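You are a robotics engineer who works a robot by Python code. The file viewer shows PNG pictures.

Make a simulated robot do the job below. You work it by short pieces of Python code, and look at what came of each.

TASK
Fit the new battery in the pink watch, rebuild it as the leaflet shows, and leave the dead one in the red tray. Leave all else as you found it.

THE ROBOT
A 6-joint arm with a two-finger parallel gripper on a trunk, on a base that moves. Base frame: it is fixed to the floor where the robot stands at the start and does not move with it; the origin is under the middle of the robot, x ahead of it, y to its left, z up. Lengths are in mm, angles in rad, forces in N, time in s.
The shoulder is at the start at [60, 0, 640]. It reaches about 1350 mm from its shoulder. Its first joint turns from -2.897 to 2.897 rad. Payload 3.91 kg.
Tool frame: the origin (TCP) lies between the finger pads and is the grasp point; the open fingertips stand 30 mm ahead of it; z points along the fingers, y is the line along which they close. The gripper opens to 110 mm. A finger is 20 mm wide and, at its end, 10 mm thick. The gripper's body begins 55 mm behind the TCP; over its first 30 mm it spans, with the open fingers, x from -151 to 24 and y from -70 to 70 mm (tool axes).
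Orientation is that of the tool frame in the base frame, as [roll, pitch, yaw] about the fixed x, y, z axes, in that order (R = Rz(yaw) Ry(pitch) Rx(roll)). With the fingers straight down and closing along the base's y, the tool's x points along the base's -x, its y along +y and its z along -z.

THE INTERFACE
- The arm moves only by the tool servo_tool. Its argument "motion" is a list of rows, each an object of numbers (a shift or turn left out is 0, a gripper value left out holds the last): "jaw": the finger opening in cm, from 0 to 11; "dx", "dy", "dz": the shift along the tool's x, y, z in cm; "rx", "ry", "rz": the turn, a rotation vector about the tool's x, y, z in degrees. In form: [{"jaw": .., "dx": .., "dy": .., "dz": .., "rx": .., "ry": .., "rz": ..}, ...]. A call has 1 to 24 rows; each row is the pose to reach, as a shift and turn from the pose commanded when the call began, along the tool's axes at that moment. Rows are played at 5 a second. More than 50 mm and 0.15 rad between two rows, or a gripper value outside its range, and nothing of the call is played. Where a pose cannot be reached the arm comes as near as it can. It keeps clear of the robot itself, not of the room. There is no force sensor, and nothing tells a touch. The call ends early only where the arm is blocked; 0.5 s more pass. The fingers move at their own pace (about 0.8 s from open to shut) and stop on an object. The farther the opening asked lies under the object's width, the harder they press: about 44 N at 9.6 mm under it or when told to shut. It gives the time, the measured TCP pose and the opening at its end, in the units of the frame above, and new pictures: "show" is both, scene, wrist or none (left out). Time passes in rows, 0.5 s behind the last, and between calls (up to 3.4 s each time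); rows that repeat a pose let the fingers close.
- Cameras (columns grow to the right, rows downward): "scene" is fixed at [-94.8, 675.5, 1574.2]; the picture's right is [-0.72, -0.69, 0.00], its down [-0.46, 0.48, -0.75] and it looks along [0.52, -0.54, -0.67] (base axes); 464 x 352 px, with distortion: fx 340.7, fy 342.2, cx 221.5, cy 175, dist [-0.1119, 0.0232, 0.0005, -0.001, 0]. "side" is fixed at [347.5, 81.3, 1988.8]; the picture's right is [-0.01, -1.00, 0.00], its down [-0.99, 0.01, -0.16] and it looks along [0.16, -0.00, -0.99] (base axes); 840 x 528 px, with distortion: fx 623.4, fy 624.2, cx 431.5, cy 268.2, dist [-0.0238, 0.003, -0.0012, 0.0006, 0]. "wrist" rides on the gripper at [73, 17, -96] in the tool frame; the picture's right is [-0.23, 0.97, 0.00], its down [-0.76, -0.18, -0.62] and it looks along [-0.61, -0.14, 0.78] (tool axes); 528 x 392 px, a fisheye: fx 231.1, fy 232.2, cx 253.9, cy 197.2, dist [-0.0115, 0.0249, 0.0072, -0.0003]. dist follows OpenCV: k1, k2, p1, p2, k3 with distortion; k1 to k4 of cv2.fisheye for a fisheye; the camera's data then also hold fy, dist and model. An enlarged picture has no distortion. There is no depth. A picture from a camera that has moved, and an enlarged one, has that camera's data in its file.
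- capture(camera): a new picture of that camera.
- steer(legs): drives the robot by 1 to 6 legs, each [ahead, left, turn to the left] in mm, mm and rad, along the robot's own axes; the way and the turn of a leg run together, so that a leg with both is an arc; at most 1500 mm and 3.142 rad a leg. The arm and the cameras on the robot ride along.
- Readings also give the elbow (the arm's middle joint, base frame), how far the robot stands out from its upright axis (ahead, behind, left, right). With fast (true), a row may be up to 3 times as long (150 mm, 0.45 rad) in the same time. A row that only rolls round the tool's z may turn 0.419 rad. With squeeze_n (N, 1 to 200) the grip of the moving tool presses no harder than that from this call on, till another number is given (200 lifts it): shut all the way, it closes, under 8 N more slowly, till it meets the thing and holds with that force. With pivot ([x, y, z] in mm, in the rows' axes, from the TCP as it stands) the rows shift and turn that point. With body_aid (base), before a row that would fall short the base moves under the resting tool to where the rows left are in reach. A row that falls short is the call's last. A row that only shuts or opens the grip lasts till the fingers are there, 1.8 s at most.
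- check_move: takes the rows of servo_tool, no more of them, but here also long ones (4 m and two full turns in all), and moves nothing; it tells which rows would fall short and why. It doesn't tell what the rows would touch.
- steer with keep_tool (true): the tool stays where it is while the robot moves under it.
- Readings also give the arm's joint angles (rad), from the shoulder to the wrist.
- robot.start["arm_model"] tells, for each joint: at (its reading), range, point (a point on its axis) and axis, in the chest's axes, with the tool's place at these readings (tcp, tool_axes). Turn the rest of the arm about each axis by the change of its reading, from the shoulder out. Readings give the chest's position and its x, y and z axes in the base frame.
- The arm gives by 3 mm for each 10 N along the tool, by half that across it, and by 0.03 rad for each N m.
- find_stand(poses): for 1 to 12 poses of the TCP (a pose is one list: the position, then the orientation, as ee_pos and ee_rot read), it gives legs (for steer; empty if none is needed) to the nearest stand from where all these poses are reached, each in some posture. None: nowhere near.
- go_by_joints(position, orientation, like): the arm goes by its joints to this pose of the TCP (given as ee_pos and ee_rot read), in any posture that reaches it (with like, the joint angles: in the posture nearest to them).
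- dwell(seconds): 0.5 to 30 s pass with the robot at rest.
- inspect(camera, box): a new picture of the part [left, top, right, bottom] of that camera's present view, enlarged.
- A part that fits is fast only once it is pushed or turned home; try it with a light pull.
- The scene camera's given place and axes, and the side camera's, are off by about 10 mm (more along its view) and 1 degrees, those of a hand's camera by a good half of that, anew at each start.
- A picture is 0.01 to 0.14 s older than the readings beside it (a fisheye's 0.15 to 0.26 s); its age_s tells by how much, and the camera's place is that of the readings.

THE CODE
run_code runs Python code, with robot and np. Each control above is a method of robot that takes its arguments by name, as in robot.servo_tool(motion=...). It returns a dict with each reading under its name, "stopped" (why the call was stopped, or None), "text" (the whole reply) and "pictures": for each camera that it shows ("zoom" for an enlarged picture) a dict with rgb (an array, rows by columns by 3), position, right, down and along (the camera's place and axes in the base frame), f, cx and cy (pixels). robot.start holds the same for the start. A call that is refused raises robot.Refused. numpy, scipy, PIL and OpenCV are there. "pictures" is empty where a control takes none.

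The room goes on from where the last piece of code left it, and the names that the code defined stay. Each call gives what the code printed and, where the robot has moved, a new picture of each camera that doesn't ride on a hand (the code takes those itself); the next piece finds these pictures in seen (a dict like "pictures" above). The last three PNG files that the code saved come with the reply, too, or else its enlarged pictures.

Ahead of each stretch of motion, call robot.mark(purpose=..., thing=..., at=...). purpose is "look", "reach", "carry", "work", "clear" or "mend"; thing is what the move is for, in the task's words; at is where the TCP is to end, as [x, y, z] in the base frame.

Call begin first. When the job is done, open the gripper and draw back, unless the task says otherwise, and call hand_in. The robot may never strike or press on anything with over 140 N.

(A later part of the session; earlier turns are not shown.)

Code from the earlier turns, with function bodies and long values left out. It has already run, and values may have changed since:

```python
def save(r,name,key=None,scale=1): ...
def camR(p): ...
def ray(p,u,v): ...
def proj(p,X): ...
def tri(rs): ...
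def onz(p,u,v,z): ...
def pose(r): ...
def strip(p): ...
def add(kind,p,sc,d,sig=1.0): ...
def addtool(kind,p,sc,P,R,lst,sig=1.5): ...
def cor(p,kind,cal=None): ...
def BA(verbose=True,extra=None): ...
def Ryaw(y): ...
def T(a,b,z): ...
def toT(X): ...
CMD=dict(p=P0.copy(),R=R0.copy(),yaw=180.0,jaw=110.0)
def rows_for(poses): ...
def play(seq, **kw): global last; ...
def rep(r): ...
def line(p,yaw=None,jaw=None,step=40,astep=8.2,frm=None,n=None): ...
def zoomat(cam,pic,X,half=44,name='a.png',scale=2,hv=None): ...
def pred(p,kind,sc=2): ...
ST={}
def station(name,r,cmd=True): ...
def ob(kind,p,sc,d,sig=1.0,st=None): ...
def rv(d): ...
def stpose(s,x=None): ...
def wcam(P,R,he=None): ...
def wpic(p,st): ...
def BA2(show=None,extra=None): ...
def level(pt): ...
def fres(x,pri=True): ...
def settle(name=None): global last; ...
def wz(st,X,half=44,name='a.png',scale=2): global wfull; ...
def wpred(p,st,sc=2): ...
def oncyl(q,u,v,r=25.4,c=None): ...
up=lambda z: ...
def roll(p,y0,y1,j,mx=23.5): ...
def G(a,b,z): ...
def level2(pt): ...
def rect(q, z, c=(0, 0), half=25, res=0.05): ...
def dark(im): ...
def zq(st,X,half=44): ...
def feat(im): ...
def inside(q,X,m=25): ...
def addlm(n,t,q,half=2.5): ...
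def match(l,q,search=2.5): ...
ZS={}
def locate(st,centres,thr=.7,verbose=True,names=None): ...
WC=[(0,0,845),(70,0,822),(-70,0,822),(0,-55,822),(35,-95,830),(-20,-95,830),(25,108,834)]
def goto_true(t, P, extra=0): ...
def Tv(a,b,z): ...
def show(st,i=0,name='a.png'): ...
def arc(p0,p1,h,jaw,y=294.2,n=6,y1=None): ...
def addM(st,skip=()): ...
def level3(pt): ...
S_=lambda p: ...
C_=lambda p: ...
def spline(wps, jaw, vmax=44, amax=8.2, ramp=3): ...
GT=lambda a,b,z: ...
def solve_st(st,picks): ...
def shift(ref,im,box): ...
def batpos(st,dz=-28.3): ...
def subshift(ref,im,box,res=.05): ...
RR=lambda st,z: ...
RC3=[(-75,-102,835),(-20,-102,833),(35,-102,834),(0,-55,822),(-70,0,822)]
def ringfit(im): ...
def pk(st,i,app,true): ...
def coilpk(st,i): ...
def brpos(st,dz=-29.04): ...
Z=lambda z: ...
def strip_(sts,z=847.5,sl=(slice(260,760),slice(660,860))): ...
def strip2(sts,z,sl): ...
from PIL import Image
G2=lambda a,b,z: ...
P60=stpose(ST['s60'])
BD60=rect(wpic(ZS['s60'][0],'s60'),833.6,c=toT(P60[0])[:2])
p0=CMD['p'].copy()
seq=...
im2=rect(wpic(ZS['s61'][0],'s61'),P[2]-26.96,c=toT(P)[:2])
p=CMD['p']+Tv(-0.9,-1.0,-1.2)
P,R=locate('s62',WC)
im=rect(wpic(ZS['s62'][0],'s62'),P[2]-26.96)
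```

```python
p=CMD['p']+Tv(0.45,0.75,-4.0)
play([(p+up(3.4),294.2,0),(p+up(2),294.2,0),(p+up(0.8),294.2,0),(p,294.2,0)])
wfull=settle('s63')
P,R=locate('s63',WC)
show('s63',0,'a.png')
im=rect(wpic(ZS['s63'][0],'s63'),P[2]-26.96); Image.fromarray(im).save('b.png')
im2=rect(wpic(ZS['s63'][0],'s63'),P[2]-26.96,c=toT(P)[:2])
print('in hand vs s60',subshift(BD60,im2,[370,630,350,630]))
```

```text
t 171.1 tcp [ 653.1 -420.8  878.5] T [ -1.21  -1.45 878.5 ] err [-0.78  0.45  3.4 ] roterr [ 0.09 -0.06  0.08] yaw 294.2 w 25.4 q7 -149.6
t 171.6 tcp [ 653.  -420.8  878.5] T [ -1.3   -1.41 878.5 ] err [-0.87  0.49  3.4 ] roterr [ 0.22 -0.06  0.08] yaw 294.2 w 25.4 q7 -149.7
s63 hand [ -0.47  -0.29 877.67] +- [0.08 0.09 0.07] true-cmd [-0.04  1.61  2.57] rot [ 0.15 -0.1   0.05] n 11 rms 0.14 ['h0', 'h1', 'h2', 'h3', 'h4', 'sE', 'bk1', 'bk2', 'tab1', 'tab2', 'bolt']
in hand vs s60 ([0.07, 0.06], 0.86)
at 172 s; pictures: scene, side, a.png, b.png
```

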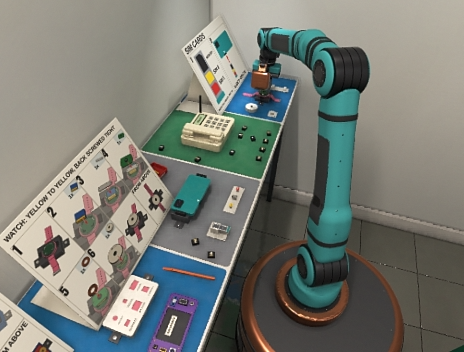

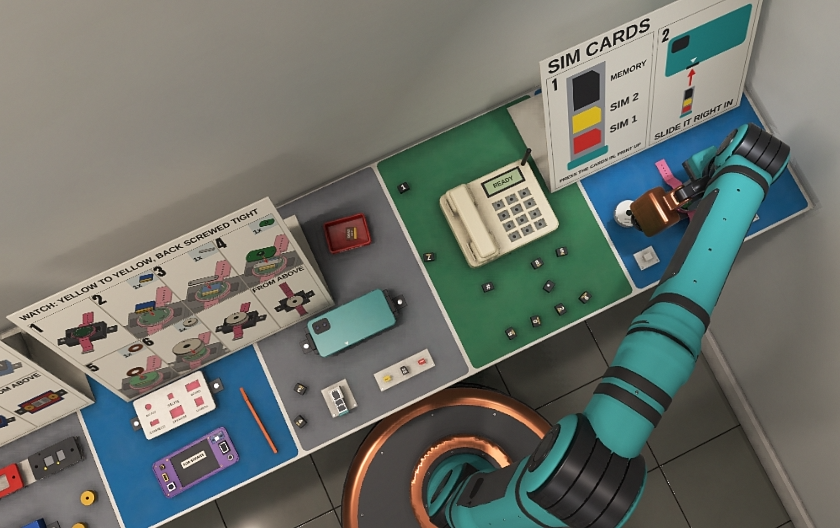

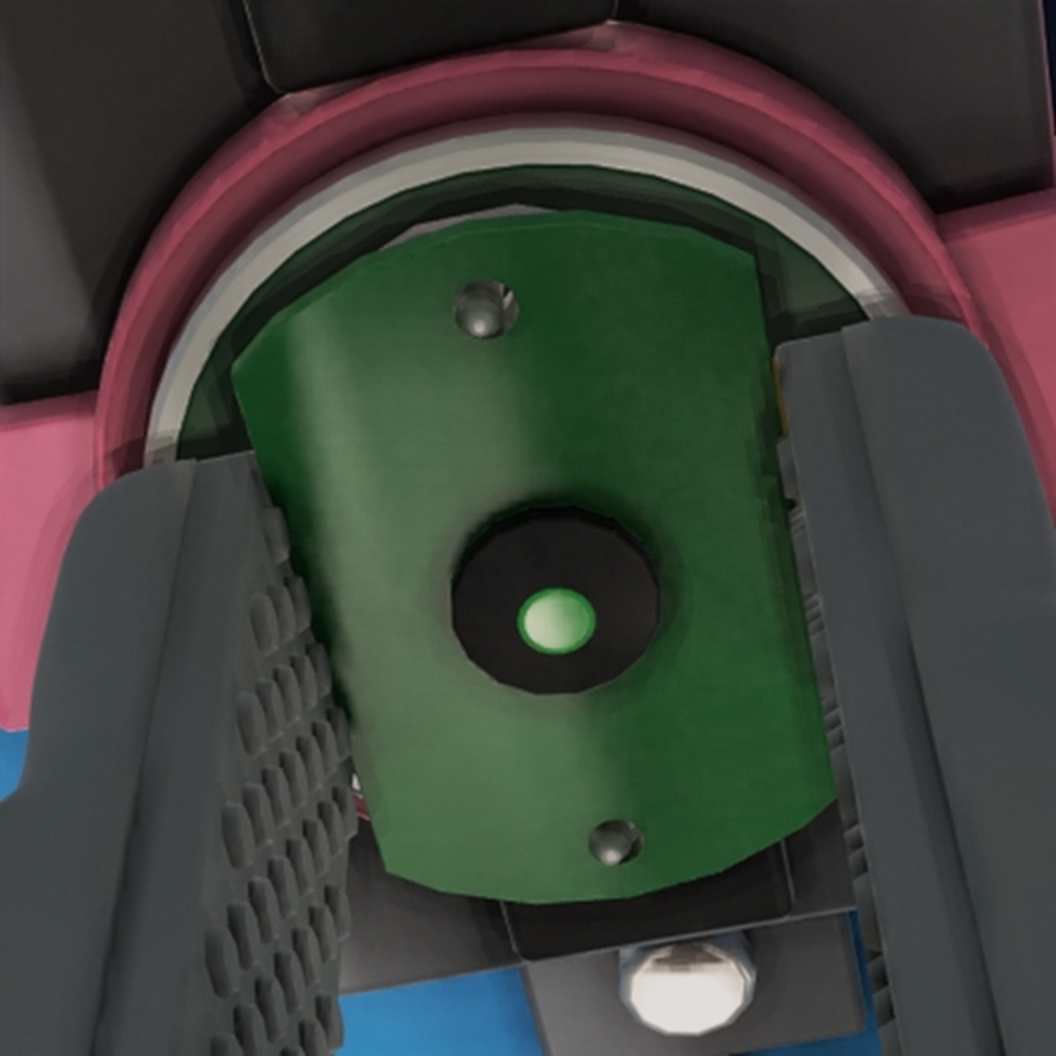

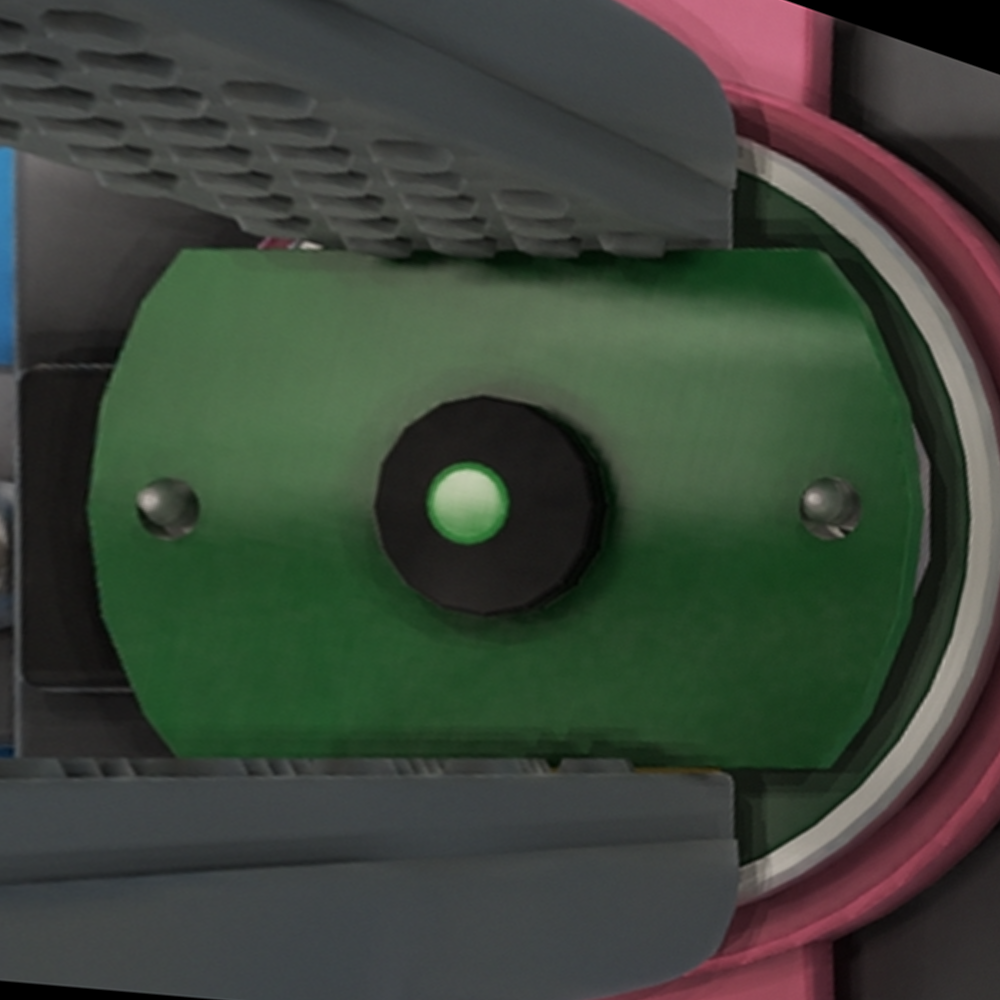

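```python
robot.mark(purpose='work',thing='green board',at=T(-0.08,-0.1,876.8).tolist())
p=CMD['p']+Tv(0.65,0.3,-0.7)
play([(p,294.2,0),(p+up(-2),294.2,0),(p+up(-4),294.2,0),(p+up(-4),294.2,0),(p+up(-2),294.2,0),(p+up(-0.6),294.2,0),(p+up(-0.6),294.2,0),(p+up(-0.6),294.2,34)])
wfull=settle('s64')
P,R=locate('s64',WC)
show('s64',0,'a.png')
im=rect(wpic(ZS['s64'][0],'s64'),849.86); Image.fromarray(im).save('b.png')
print([k for k in ZS.keys()])
```

```text
t 173.8 tcp [ 653.2 -419.1  877.4] T [ -0.42   0.06 877.4 ] err [-0.64  1.66  3.6 ] roterr [ 0.15  0.23 -0.03] yaw 294.2 w 34.2 q7 -149.5
t 174.3 tcp [ 653.3 -419.   877.4] T [ -0.29   0.11 877.4 ] err [-0.51  1.71  3.6 ] roterr [ 0.15  0.23 -0.03] yaw 294.2 w 34.2 q7 -149.5
s64 hand [ -0.04  -0.21 876.12] +- [0.06 0.07 0.07] true-cmd [-0.26  1.39  2.32] rot [ 0.23  0.19 -0.01] n 13 rms 0.16 ['h0', 'h1', 'h2', 'h3', 'h4', 'sE', 'bk1', 'bk2', 'tab1', 'tab2', 'bolt', 'ymR', 'ymL']
['s9', 's10', 's11', 's12', 's13', 's14', 's15', 's16', 's17', 's18', 's19', 's20', 's23', 's24', 's25', 's26', 's27', 's28', 's29', 's30', 's31', 's320', 's321', 's33', 's34', 's35', 's36', 's37', 's38', 's39', 's40', 's41', 's42', 's43', 's44', 's45', 's46', 's47', 's48', 's49', 's50', 's51', 's52', 's53', 's54', 's55', 's56', 's57', 's58', 's59', 's60', 's61', 's62', 's63', 's64']
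at 174 s; pictures: scene, side, a.png, b.png
```

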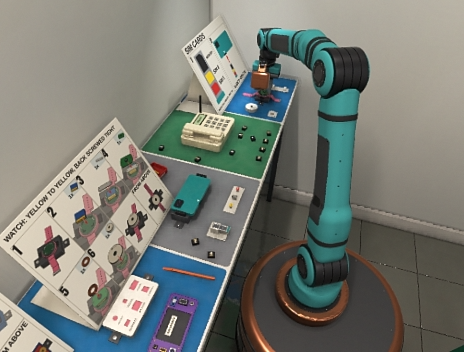

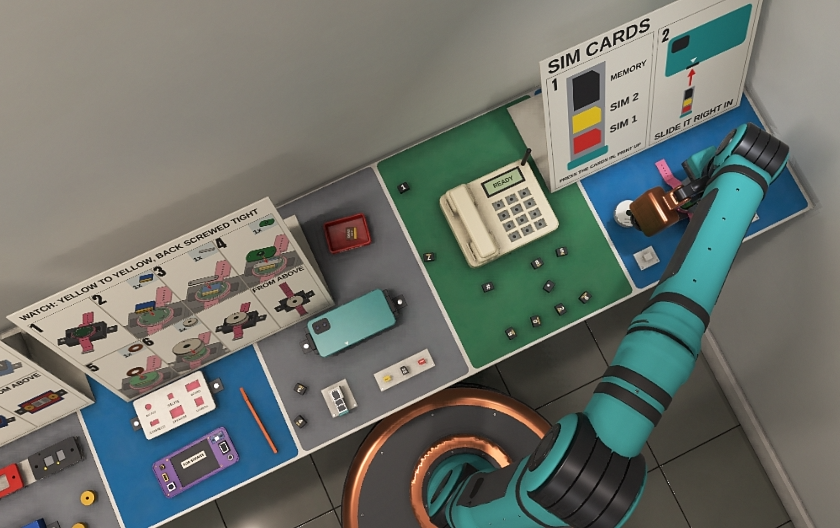

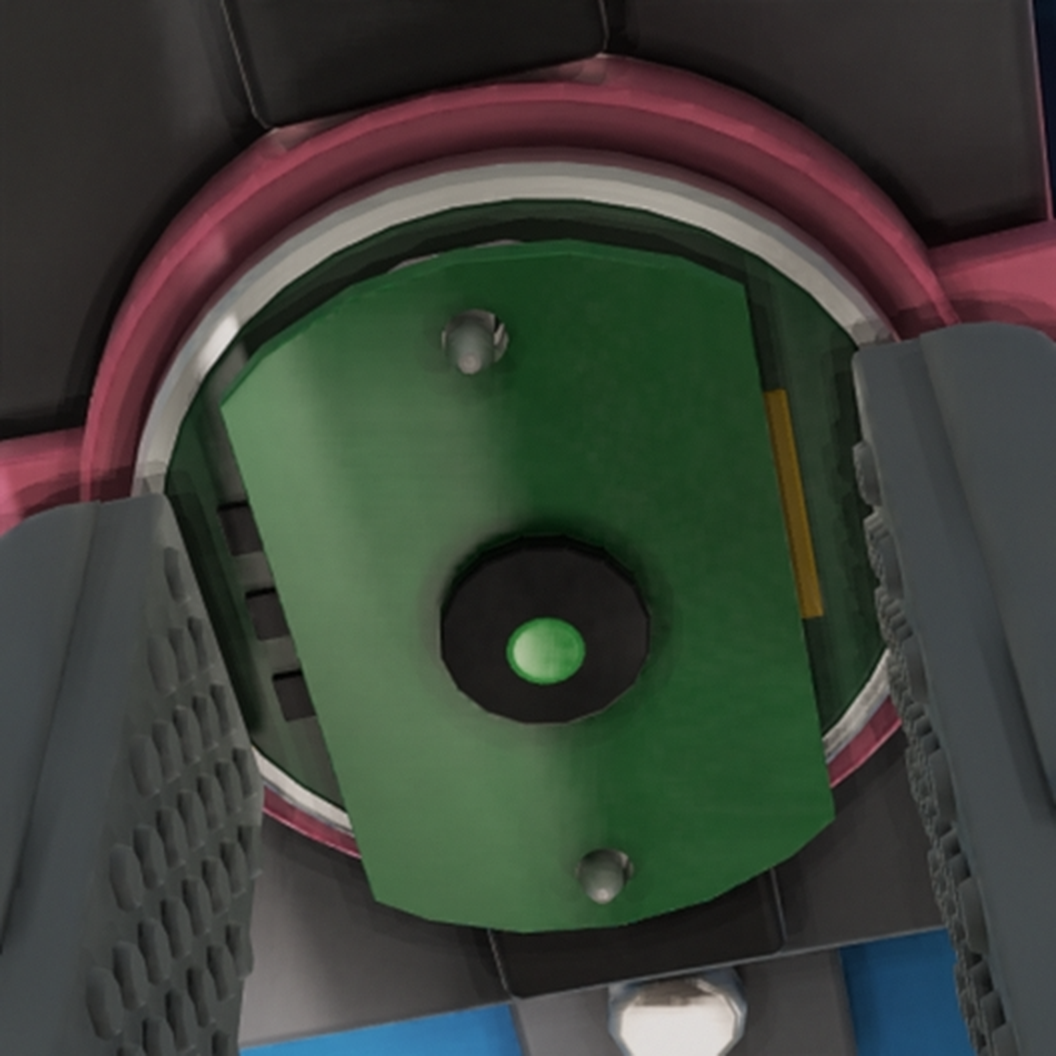

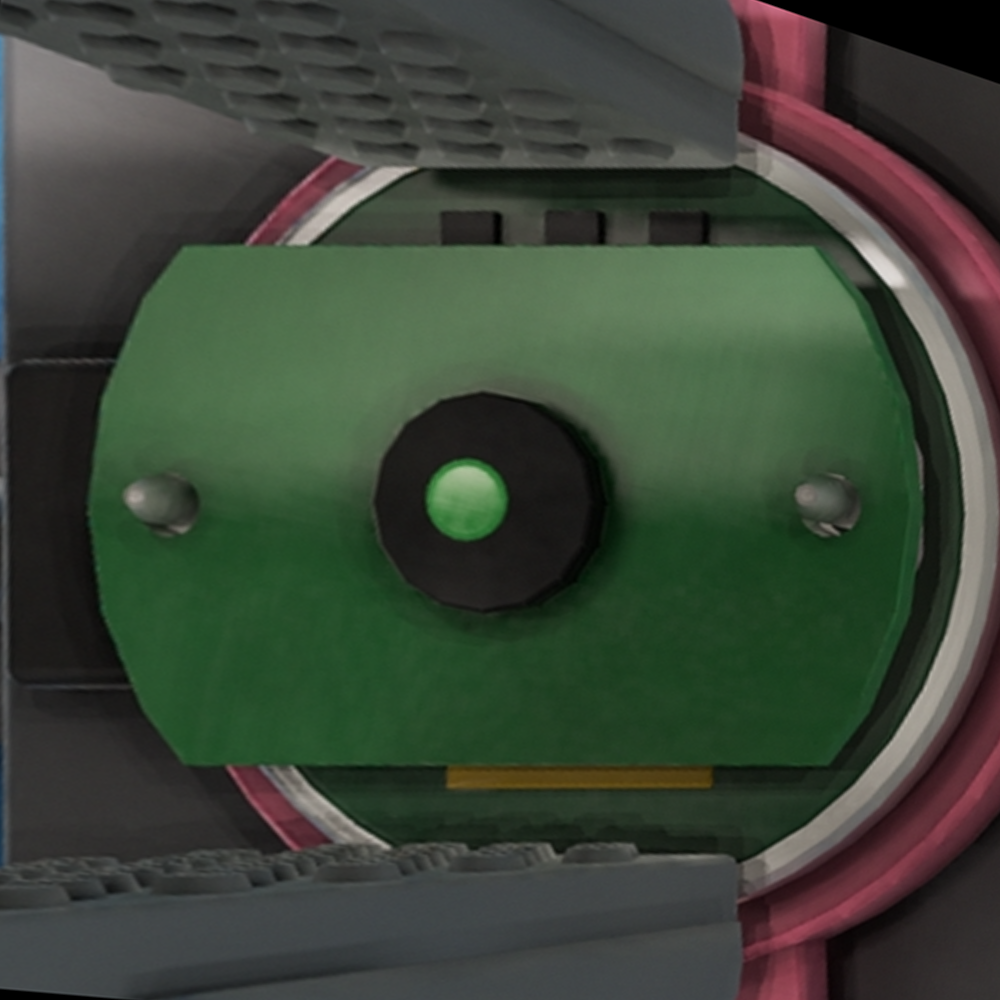

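```python
robot.mark(purpose='reach',thing='copper coil',at=T(35.55,-102,863).tolist())
p0=CMD['p'].copy()
seq=[(p0+up(2.5),294.2,34),(p0+up(8),294.2,34)]
seq+=spline([(p0+up(8),294.2),(G(1.5,-6,890),294.2),(G(18,-55,891),294.2),(G(34,-97,879),294.2),(G(35.55,-102,867.5),294.2)],34,vmax=30,ramp=3)
play(seq)
wfull=settle('s65')
RC1=[(35.5,-102,834),(70,0,822),(0,-55,822),(-70,0,822),(-80,-102,826),(0,0,845)]
P,R=locate('s65',RC1,names=['plc','coil2','h0','h1','h2','h3','h4','sE','bk1','bk2','tab1','tab2','bolt','sc1','sc2'])
show('s65',0,'a.png')
Image.fromarray(rect(wpic(ZS['s65'][0],'s65'),834.75,c=(35.55,-102))).save('b.png')
import inspect as _i
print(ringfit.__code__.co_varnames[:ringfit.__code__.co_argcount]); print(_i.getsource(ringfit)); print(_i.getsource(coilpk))
```

```text
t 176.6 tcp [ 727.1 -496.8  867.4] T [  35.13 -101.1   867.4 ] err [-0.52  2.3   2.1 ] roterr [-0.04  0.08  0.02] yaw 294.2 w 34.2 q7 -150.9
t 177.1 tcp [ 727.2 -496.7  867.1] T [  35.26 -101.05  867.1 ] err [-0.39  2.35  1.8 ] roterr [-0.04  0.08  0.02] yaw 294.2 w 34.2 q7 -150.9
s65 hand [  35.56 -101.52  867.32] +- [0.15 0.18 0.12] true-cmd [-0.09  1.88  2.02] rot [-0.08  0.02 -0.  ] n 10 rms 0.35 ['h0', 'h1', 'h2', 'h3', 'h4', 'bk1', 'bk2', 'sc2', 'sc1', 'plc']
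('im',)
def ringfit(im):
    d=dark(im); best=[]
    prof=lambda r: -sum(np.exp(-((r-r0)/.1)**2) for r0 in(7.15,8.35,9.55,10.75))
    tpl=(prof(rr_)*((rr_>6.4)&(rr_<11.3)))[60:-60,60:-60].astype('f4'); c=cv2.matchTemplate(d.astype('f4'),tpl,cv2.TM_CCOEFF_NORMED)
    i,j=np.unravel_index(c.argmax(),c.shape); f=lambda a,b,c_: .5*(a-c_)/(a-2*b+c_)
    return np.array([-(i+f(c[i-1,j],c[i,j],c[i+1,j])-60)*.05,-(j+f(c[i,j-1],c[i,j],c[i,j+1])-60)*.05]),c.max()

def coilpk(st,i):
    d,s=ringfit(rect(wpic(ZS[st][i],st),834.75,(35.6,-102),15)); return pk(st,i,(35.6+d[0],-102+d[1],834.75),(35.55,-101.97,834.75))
at 177 s; pictures: scene, side, a.png, b.png
```

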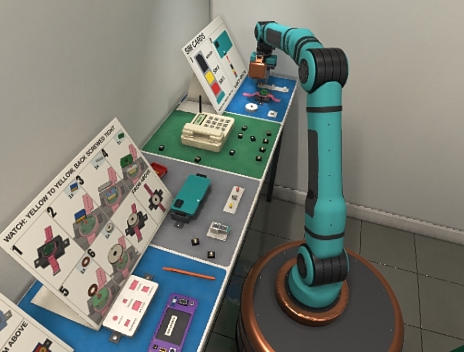

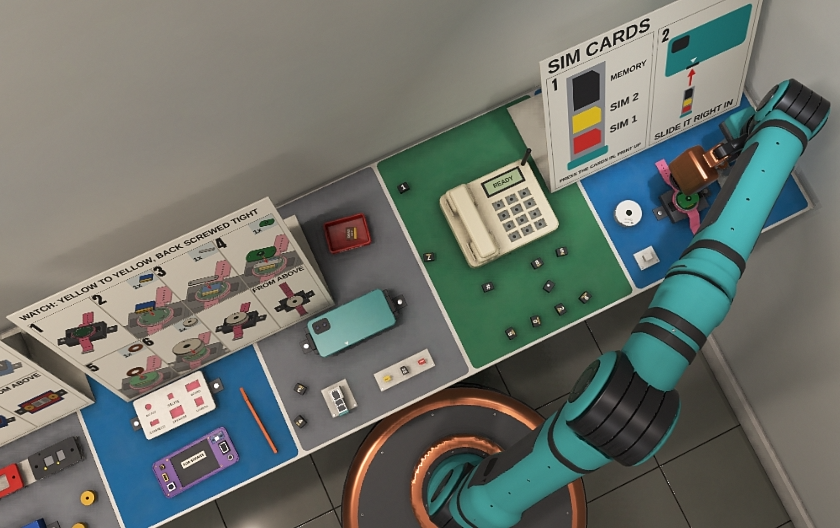

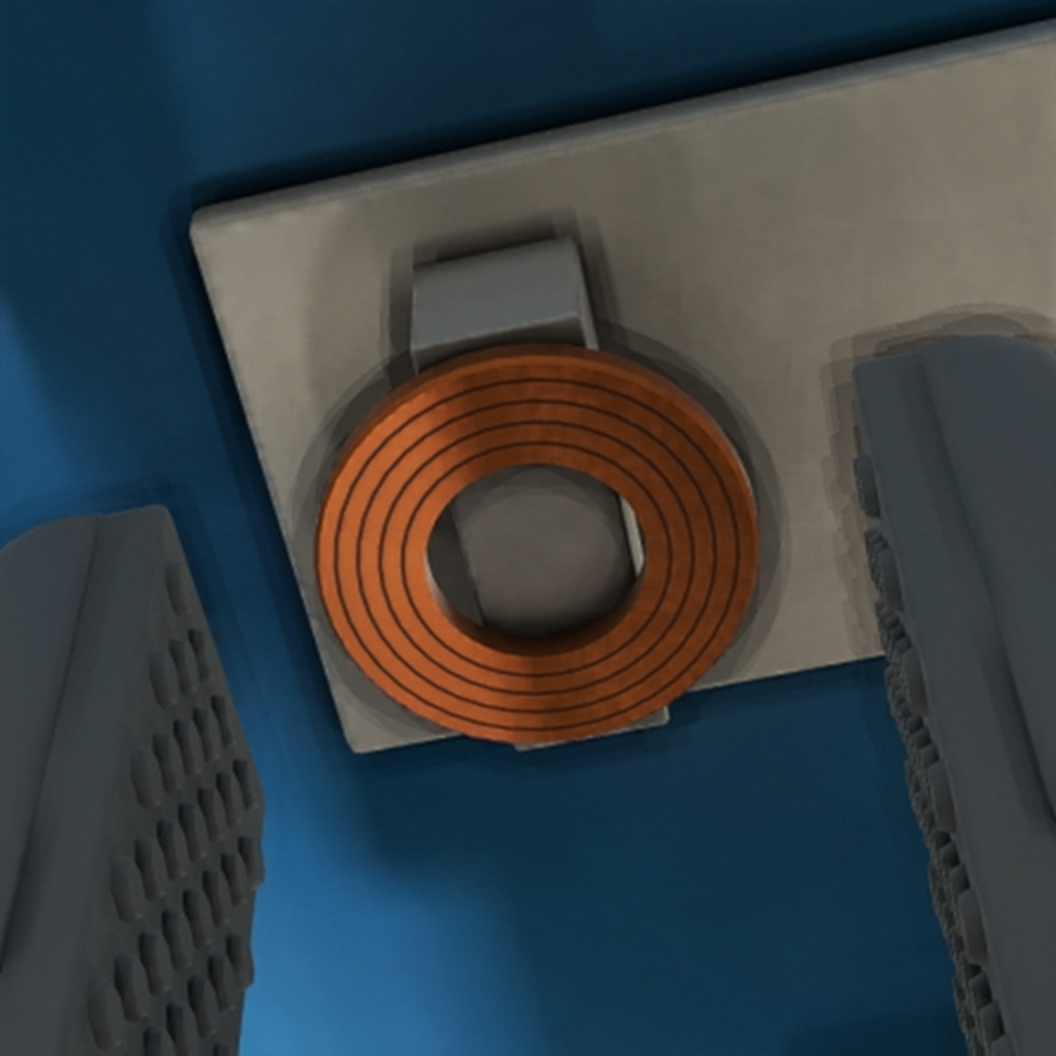

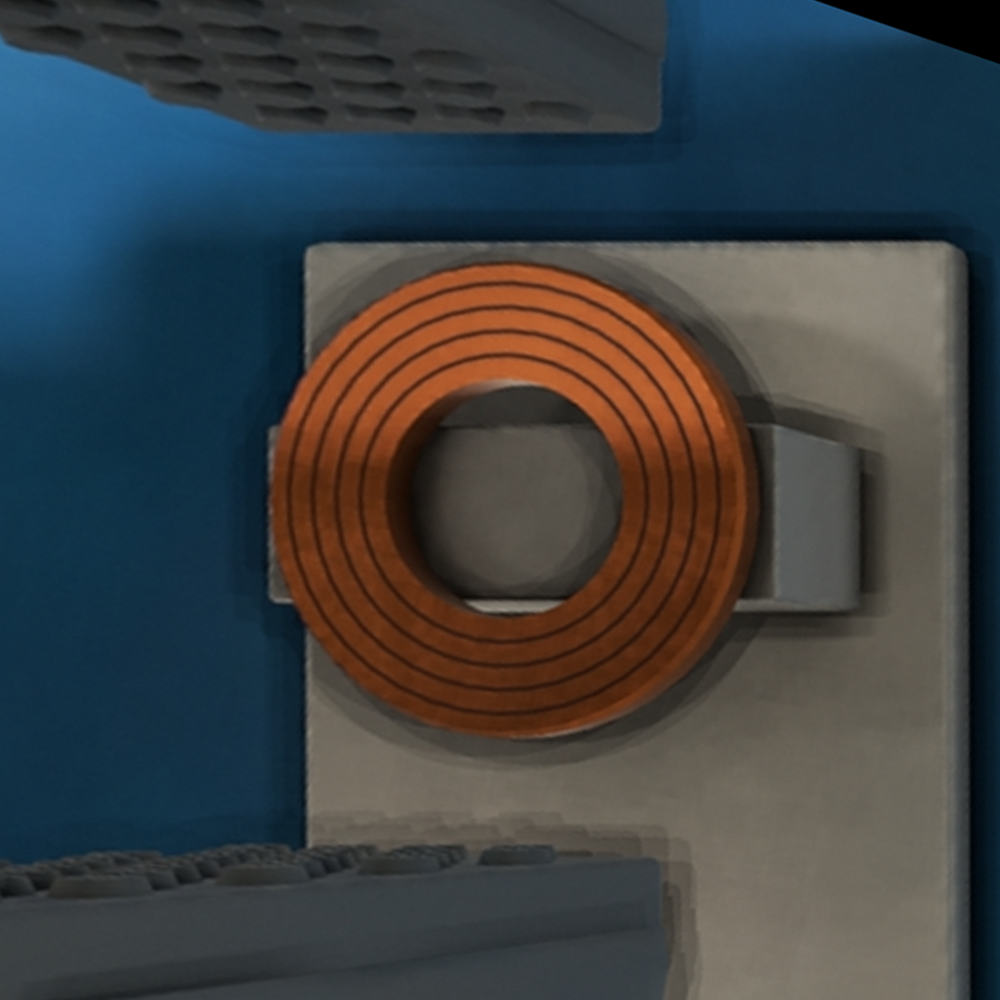

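```python
p=CMD['p']+Tv(0.15,-0.4,-4.45)
play([(p+up(1.8),294.2,34),(p,294.2,29),(p,294.2,29)])
play([(p,294.2,0)],squeeze_n=7)
wfull=settle('s66')
P,R=locate('s66',RC1,names=['plc','h0','h1','h2','h3','h4','sE','bk1','bk2','tab1','tab2','bolt','sc1','sc2'])
show('s66',0,'a.png')
im=rect(wpic(ZS['s66'][0],'s66'),834.75,c=toT(P)[:2],half=15); Image.fromarray(im).save('b.png')
print('coil rel hand',ringfit(im),834.75-P[2])
```

```text
t 178.1 tcp [ 728.7 -497.5  863.1] T [  36.3 -102.4  863.1] err [0.5  1.4  2.25] roterr [-0.04  0.08  0.02] yaw 294.2 w 28.9 q7 -150.9
t 179.4 tcp [ 728.5 -497.1  863.2] T [  36.28 -101.95  863.2 ] err [0.48 1.85 2.35] roterr [-0.09 -0.07  0.02] yaw 294.2 w 22.8 q7 -150.8
t 179.9 tcp [ 728.5 -497.1  863.2] T [  36.28 -101.95  863.2 ] err [0.48 1.85 2.35] roterr [-0.09 -0.07  0.02] yaw 294.2 w 22.8 q7 -150.8
s66 hand [  35.84 -101.83  863.02] +- [0.15 0.19 0.13] true-cmd [0.04 1.97 2.17] rot [-0.17 -0.   -0.03] n 6 rms 0.39 ['h0', 'h1', 'h2', 'bk2', 'sc2', 'plc']
coil rel hand (array([-0.01,  0.15]), np.float32(0.5928467)) -28.27217878775673
at 180 s; pictures: scene, side, a.png, b.png
```

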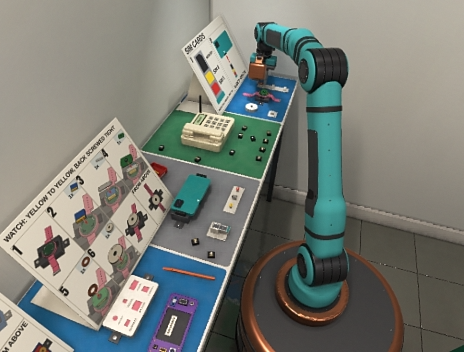

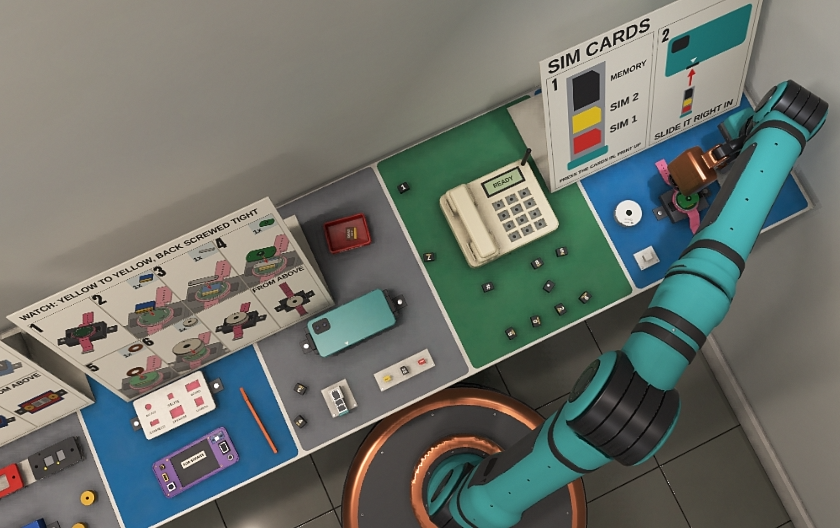

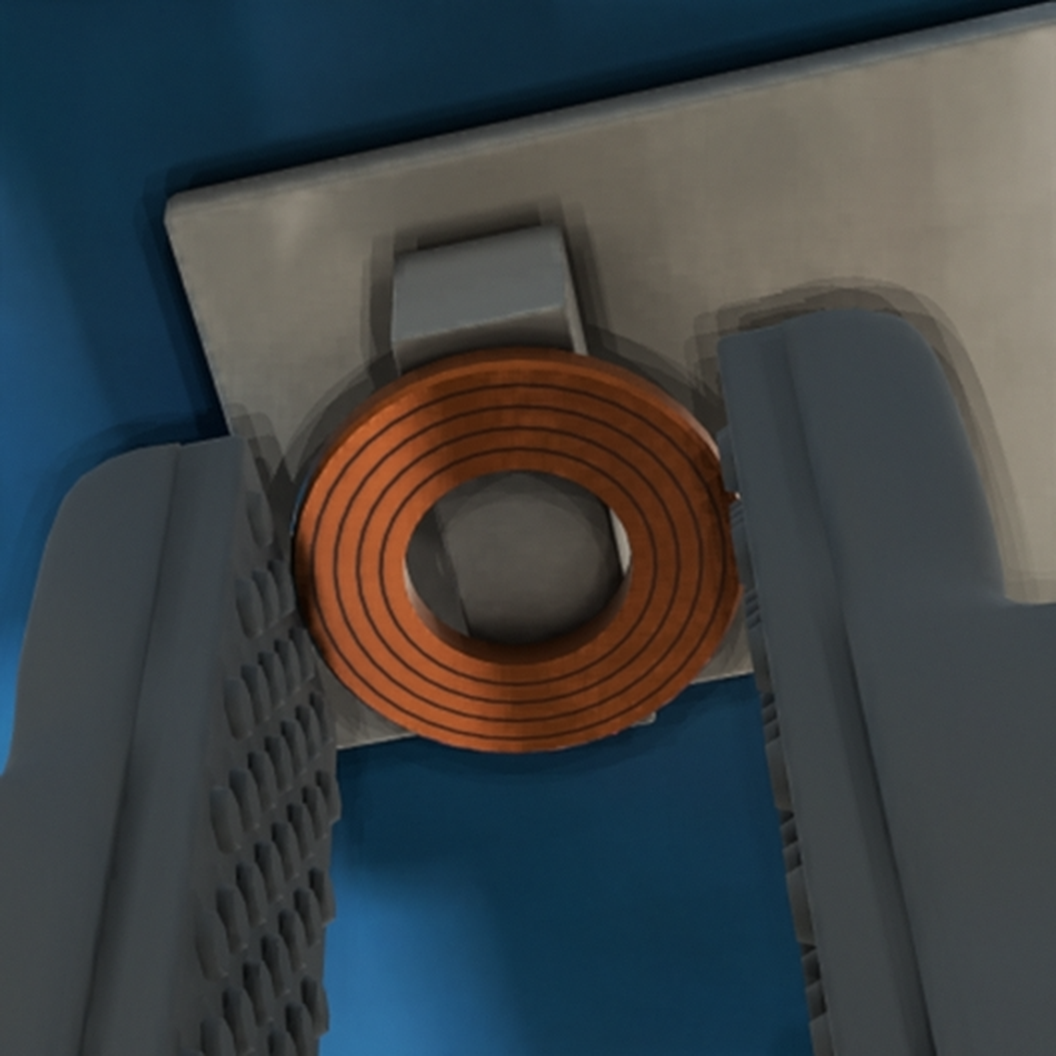

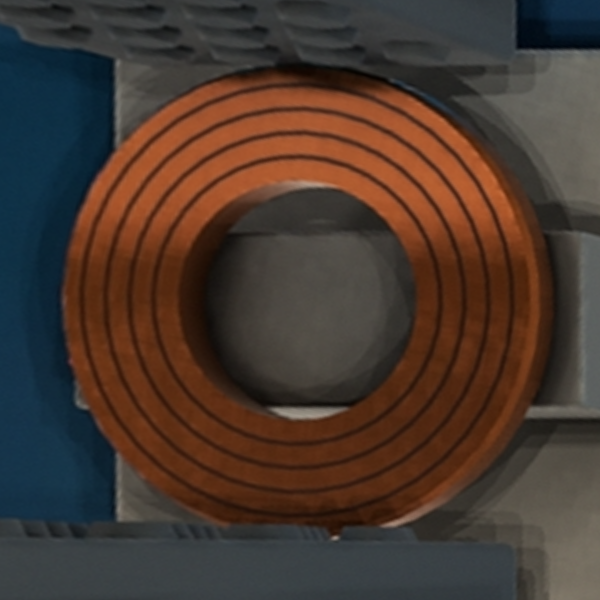

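```python
robot.mark(purpose='carry',thing='copper coil',at=T(-0.25,-0.1,880.5).tolist())
p0=CMD['p'].copy()
seq=[(p0+up(2),294.2,0),(p0+up(7),294.2,0)]
seq+=spline([(p0+up(7),294.2),(G(32.5,-94,883),294.2),(G(16,-48,897),294.2),(G(1,-4,894),294.2),(G(-0.35,-0.35,885.3),294.2)],0,vmax=30,ramp=3)
play(seq,squeeze_n=20)
wfull=settle('s67')
P,R=locate('s67',WC)
show('s67',0,'a.png')
im=rect(wpic(ZS['s67'][0],'s67'),P[2]-28.27,half=15); Image.fromarray(im).save('b.png')
print('coil centre',ringfit(im),'top',P[2]-28.27)
im2=rect(wpic(ZS['s67'][0],'s67'),P[2]-28.27,c=toT(P)[:2],half=15); print('rel',ringfit(im2))
```

```text
t 182.2 tcp [ 653.  -420.3  886. ] T [ -1.1   -0.95 886.  ] err [-0.85  0.8   2.9 ] roterr [-0.04  0.08  0.02] yaw 294.2 w 22.3 q7 -149.4
t 182.7 tcp [ 653.  -420.4  886.2] T [ -1.14  -1.04 886.2 ] err [-0.89  0.71  3.1 ] roterr [-0.04  0.08  0.02] yaw 294.2 w 22.3 q7 -149.5
s67 hand [ -0.71  -0.5  885.52] +- [0.09 0.09 0.07] true-cmd [-0.46  1.25  2.42] rot [0.03 0.11 0.01] n 12 rms 0.24 ['h0', 'h1', 'h2', 'h3', 'h4', 'sE', 'bk1', 'bk2', 'tab1', 'tab2', 'bolt', 'ymR']
coil centre (array([-0.8 , -0.19]), np.float32(0.50973636)) top 857.2499380281861
rel (array([-0.09,  0.31]), np.float32(0.5096398))
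at 183 s; pictures: scene, side, a.png, b.png
```

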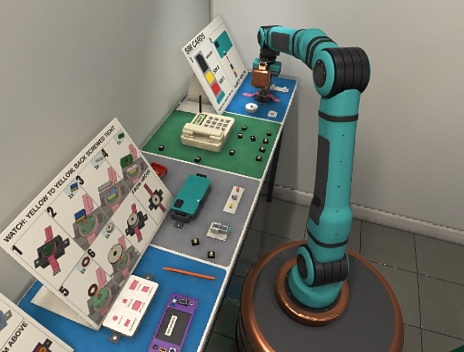

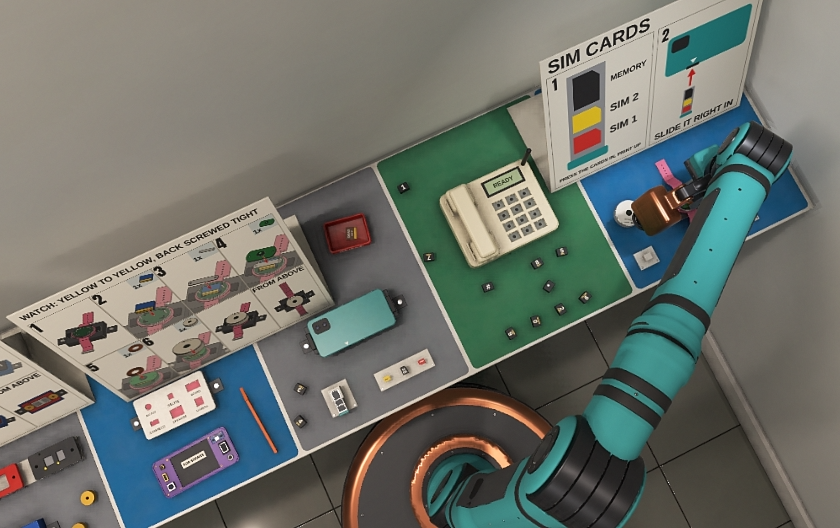

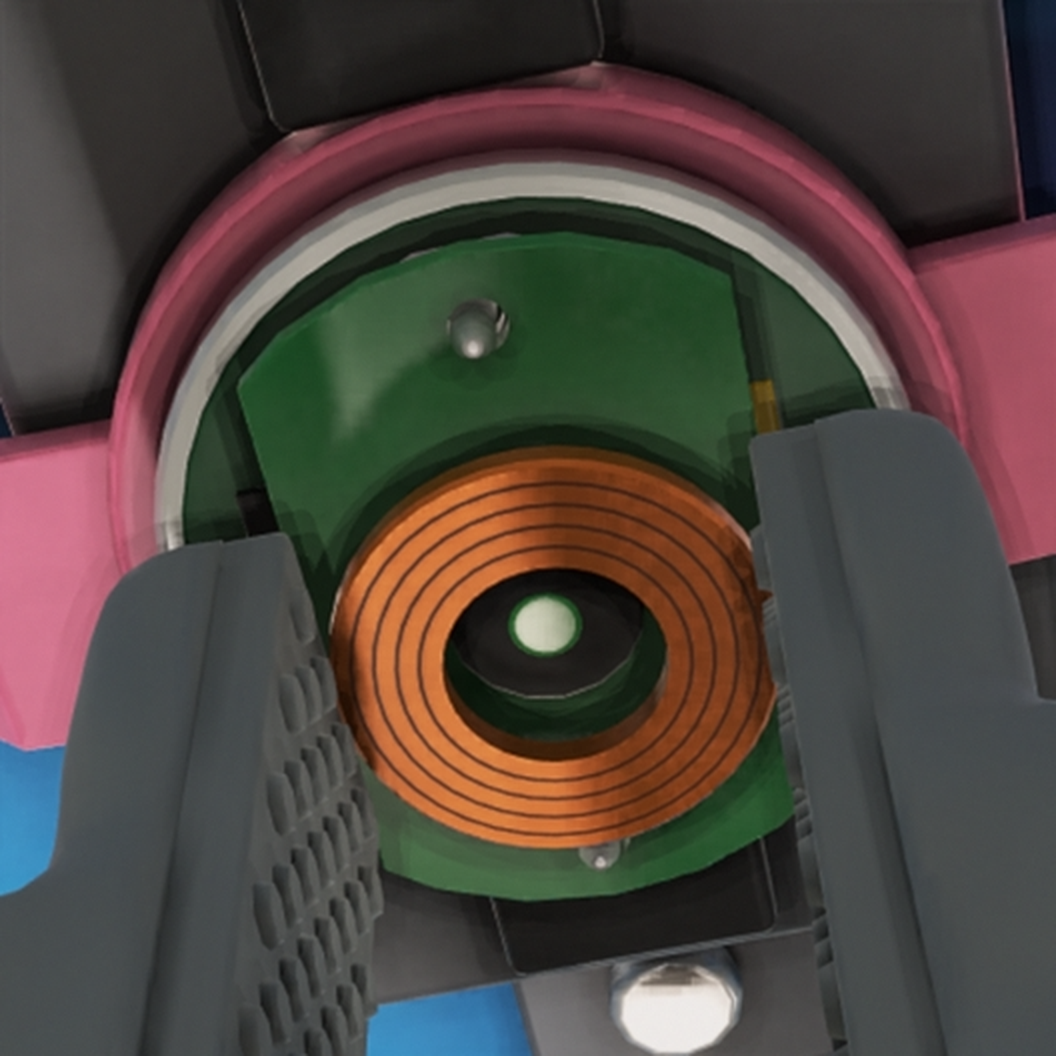

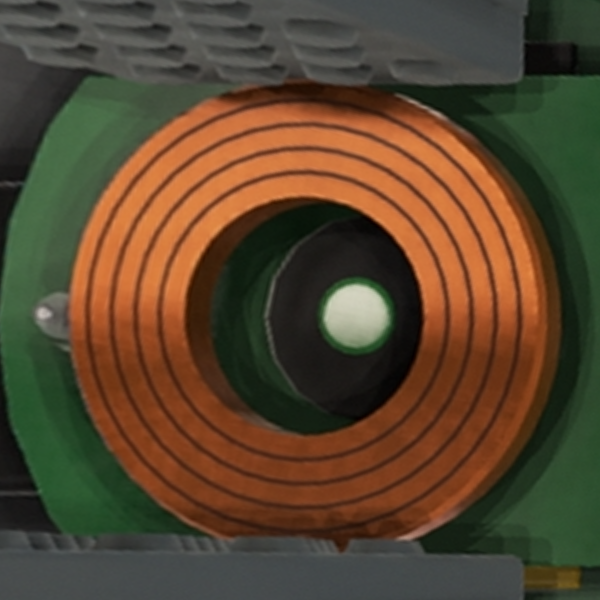

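```python
p=CMD['p']+Tv(0.45,0.2,-4.4)
play([(p+up(3.4),294.2,0),(p+up(2.2),294.2,0),(p+up(1),294.2,0),(p,294.2,0)])
wfull=settle('s68')
P,R=locate('s68',WC)
show('s68',0,'a.png')
im=rect(wpic(ZS['s68'][0],'s68'),P[2]-28.27,half=15); Image.fromarray(im).save('b.png')
print('coil centre',ringfit(im),'top',P[2]-28.27)
im2=rect(wpic(ZS['s68'][0],'s68'),P[2]-28.27,c=toT(P)[:2],half=15); print('rel',ringfit(im2))
```

```text
t 183.8 tcp [ 653.9 -418.7  880.3] T [  0.38   0.14 880.3 ] err [0.18 1.69 1.6 ] roterr [-0.04  0.08  0.02] yaw 294.2 w 22.3 q7 -149.4
t 184.3 tcp [ 653.9 -418.7  880.3] T [  0.38   0.14 880.3 ] err [0.18 1.69 1.6 ] roterr [-0.04  0.08  0.02] yaw 294.2 w 22.3 q7 -149.4
s68 hand [ -0.12  -0.88 880.65] +- [0.08 0.09 0.08] true-cmd [-0.32  0.67  1.95] rot [-0.01  0.08 -0.  ] n 11 rms 0.13 ['h0', 'h1', 'h2', 'h3', 'h4', 'sE', 'bk1', 'bk2', 'tab1', 'tab2', 'bolt']
coil centre (array([-0.16, -0.66]), np.float32(0.46130985)) top 852.3809445201722
rel (array([-0.04,  0.22]), np.float32(0.45875952))
at 184 s; pictures: scene, side, a.png, b.png
```

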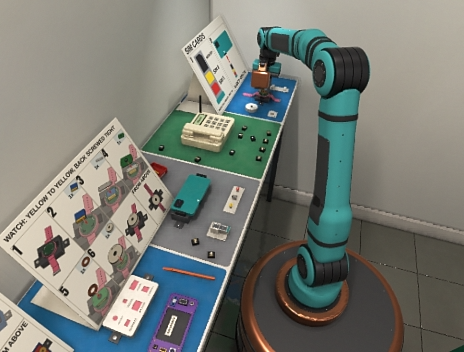

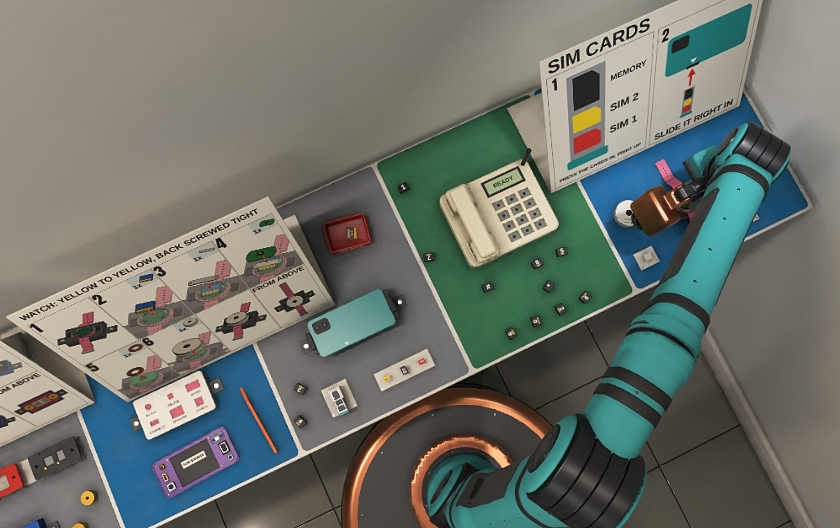

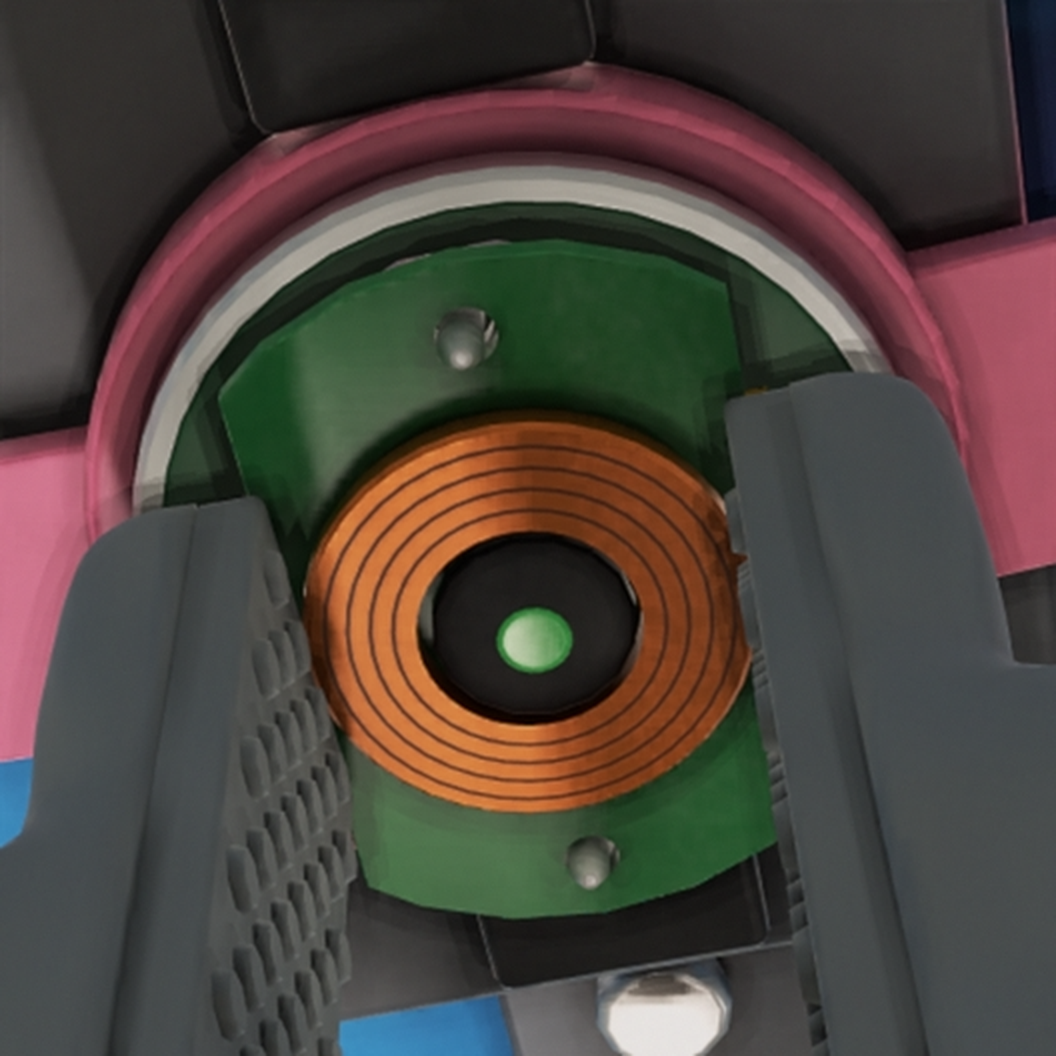

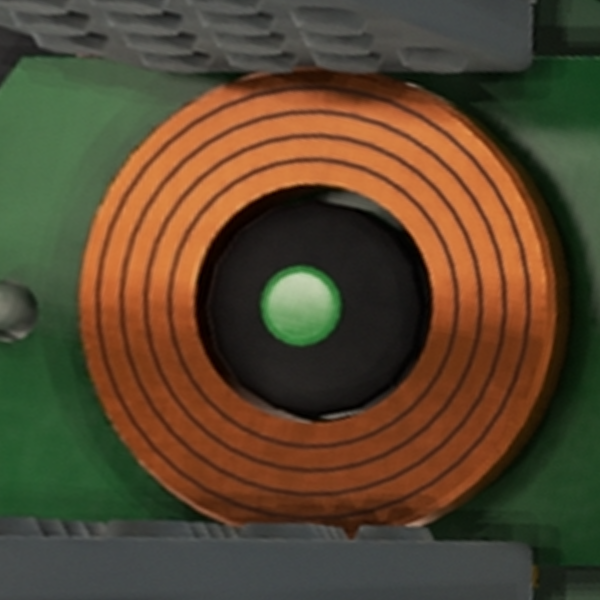

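```python
robot.mark(purpose='work',thing='copper coil',at=T(-0.15,-0.2,880.5).tolist())
p=CMD['p']+Tv(0.1,0.35,-0.3)
play([(p,294.2,0),(p+up(-1.8),294.2,0),(p+up(-3.5),294.2,0),(p+up(-3.5),294.2,0),(p+up(-1.8),294.2,0),(p+up(-0.3),294.2,0),(p+up(-0.3),294.2,0),(p+up(-0.3),294.2,34)])
wfull=settle('s69')
P,R=locate('s69',WC)
show('s69',0,'a.png')
im=rect(wpic(ZS['s69'][0],'s69'),852.25,half=15); print('coil centre',ringfit(im))
Image.fromarray(RR('s69',852.25)).save('b.png')
for st in ['s9','s10','s11']:
    try: print(st,toT(stpose(ST[st])[0]),ringfit(rect(wpic(ZS[st][0],st),852.25,half=15)))
    except Exception as e: print(st,e)
Image.fromarray(RR('s9',852.25)).save('c.png')
```

```text
t 186.2 tcp [ 653.4 -419.2  880.5] T [ -0.28  -0.11 880.5 ] err [-0.58  1.09  2.4 ] roterr [ 0.04  0.18 -0.03] yaw 294.2 w 33.3 q7 -149.4
t 186.7 tcp [ 653.3 -419.2  880.6] T [ -0.37  -0.07 880.6 ] err [-0.67  1.13  2.5 ] roterr [ 0.04  0.18 -0.03] yaw 294.2 w 33.3 q7 -149.4
s69 hand [ -0.41   0.43 880.61] +- [0.07 0.08 0.07] true-cmd [-0.71  1.63  2.51] rot [ 0.06  0.1  -0.01] n 13 rms 0.18 ['h0', 'h1', 'h2', 'h3', 'h4', 'sE', 'bk1', 'bk2', 'tab1', 'tab2', 'bolt', 'ymR', 'ymL']
coil centre (array([0.11, 0.11]), np.float32(0.52520066))
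s9 [  0.07   0.51 888.17] (array([-0.08,  0.03]), np.float32(0.51935536))
s10 [ -0.67  -0.14 880.73] (array([-0.15,  0.14]), np.float32(0.5043564))
s11 [  0.46   0.42 880.81] (array([0.52, 0.39]), np.float32(0.46898645))
at 187 s; pictures: scene, side, a.png, b.png, c.png
```

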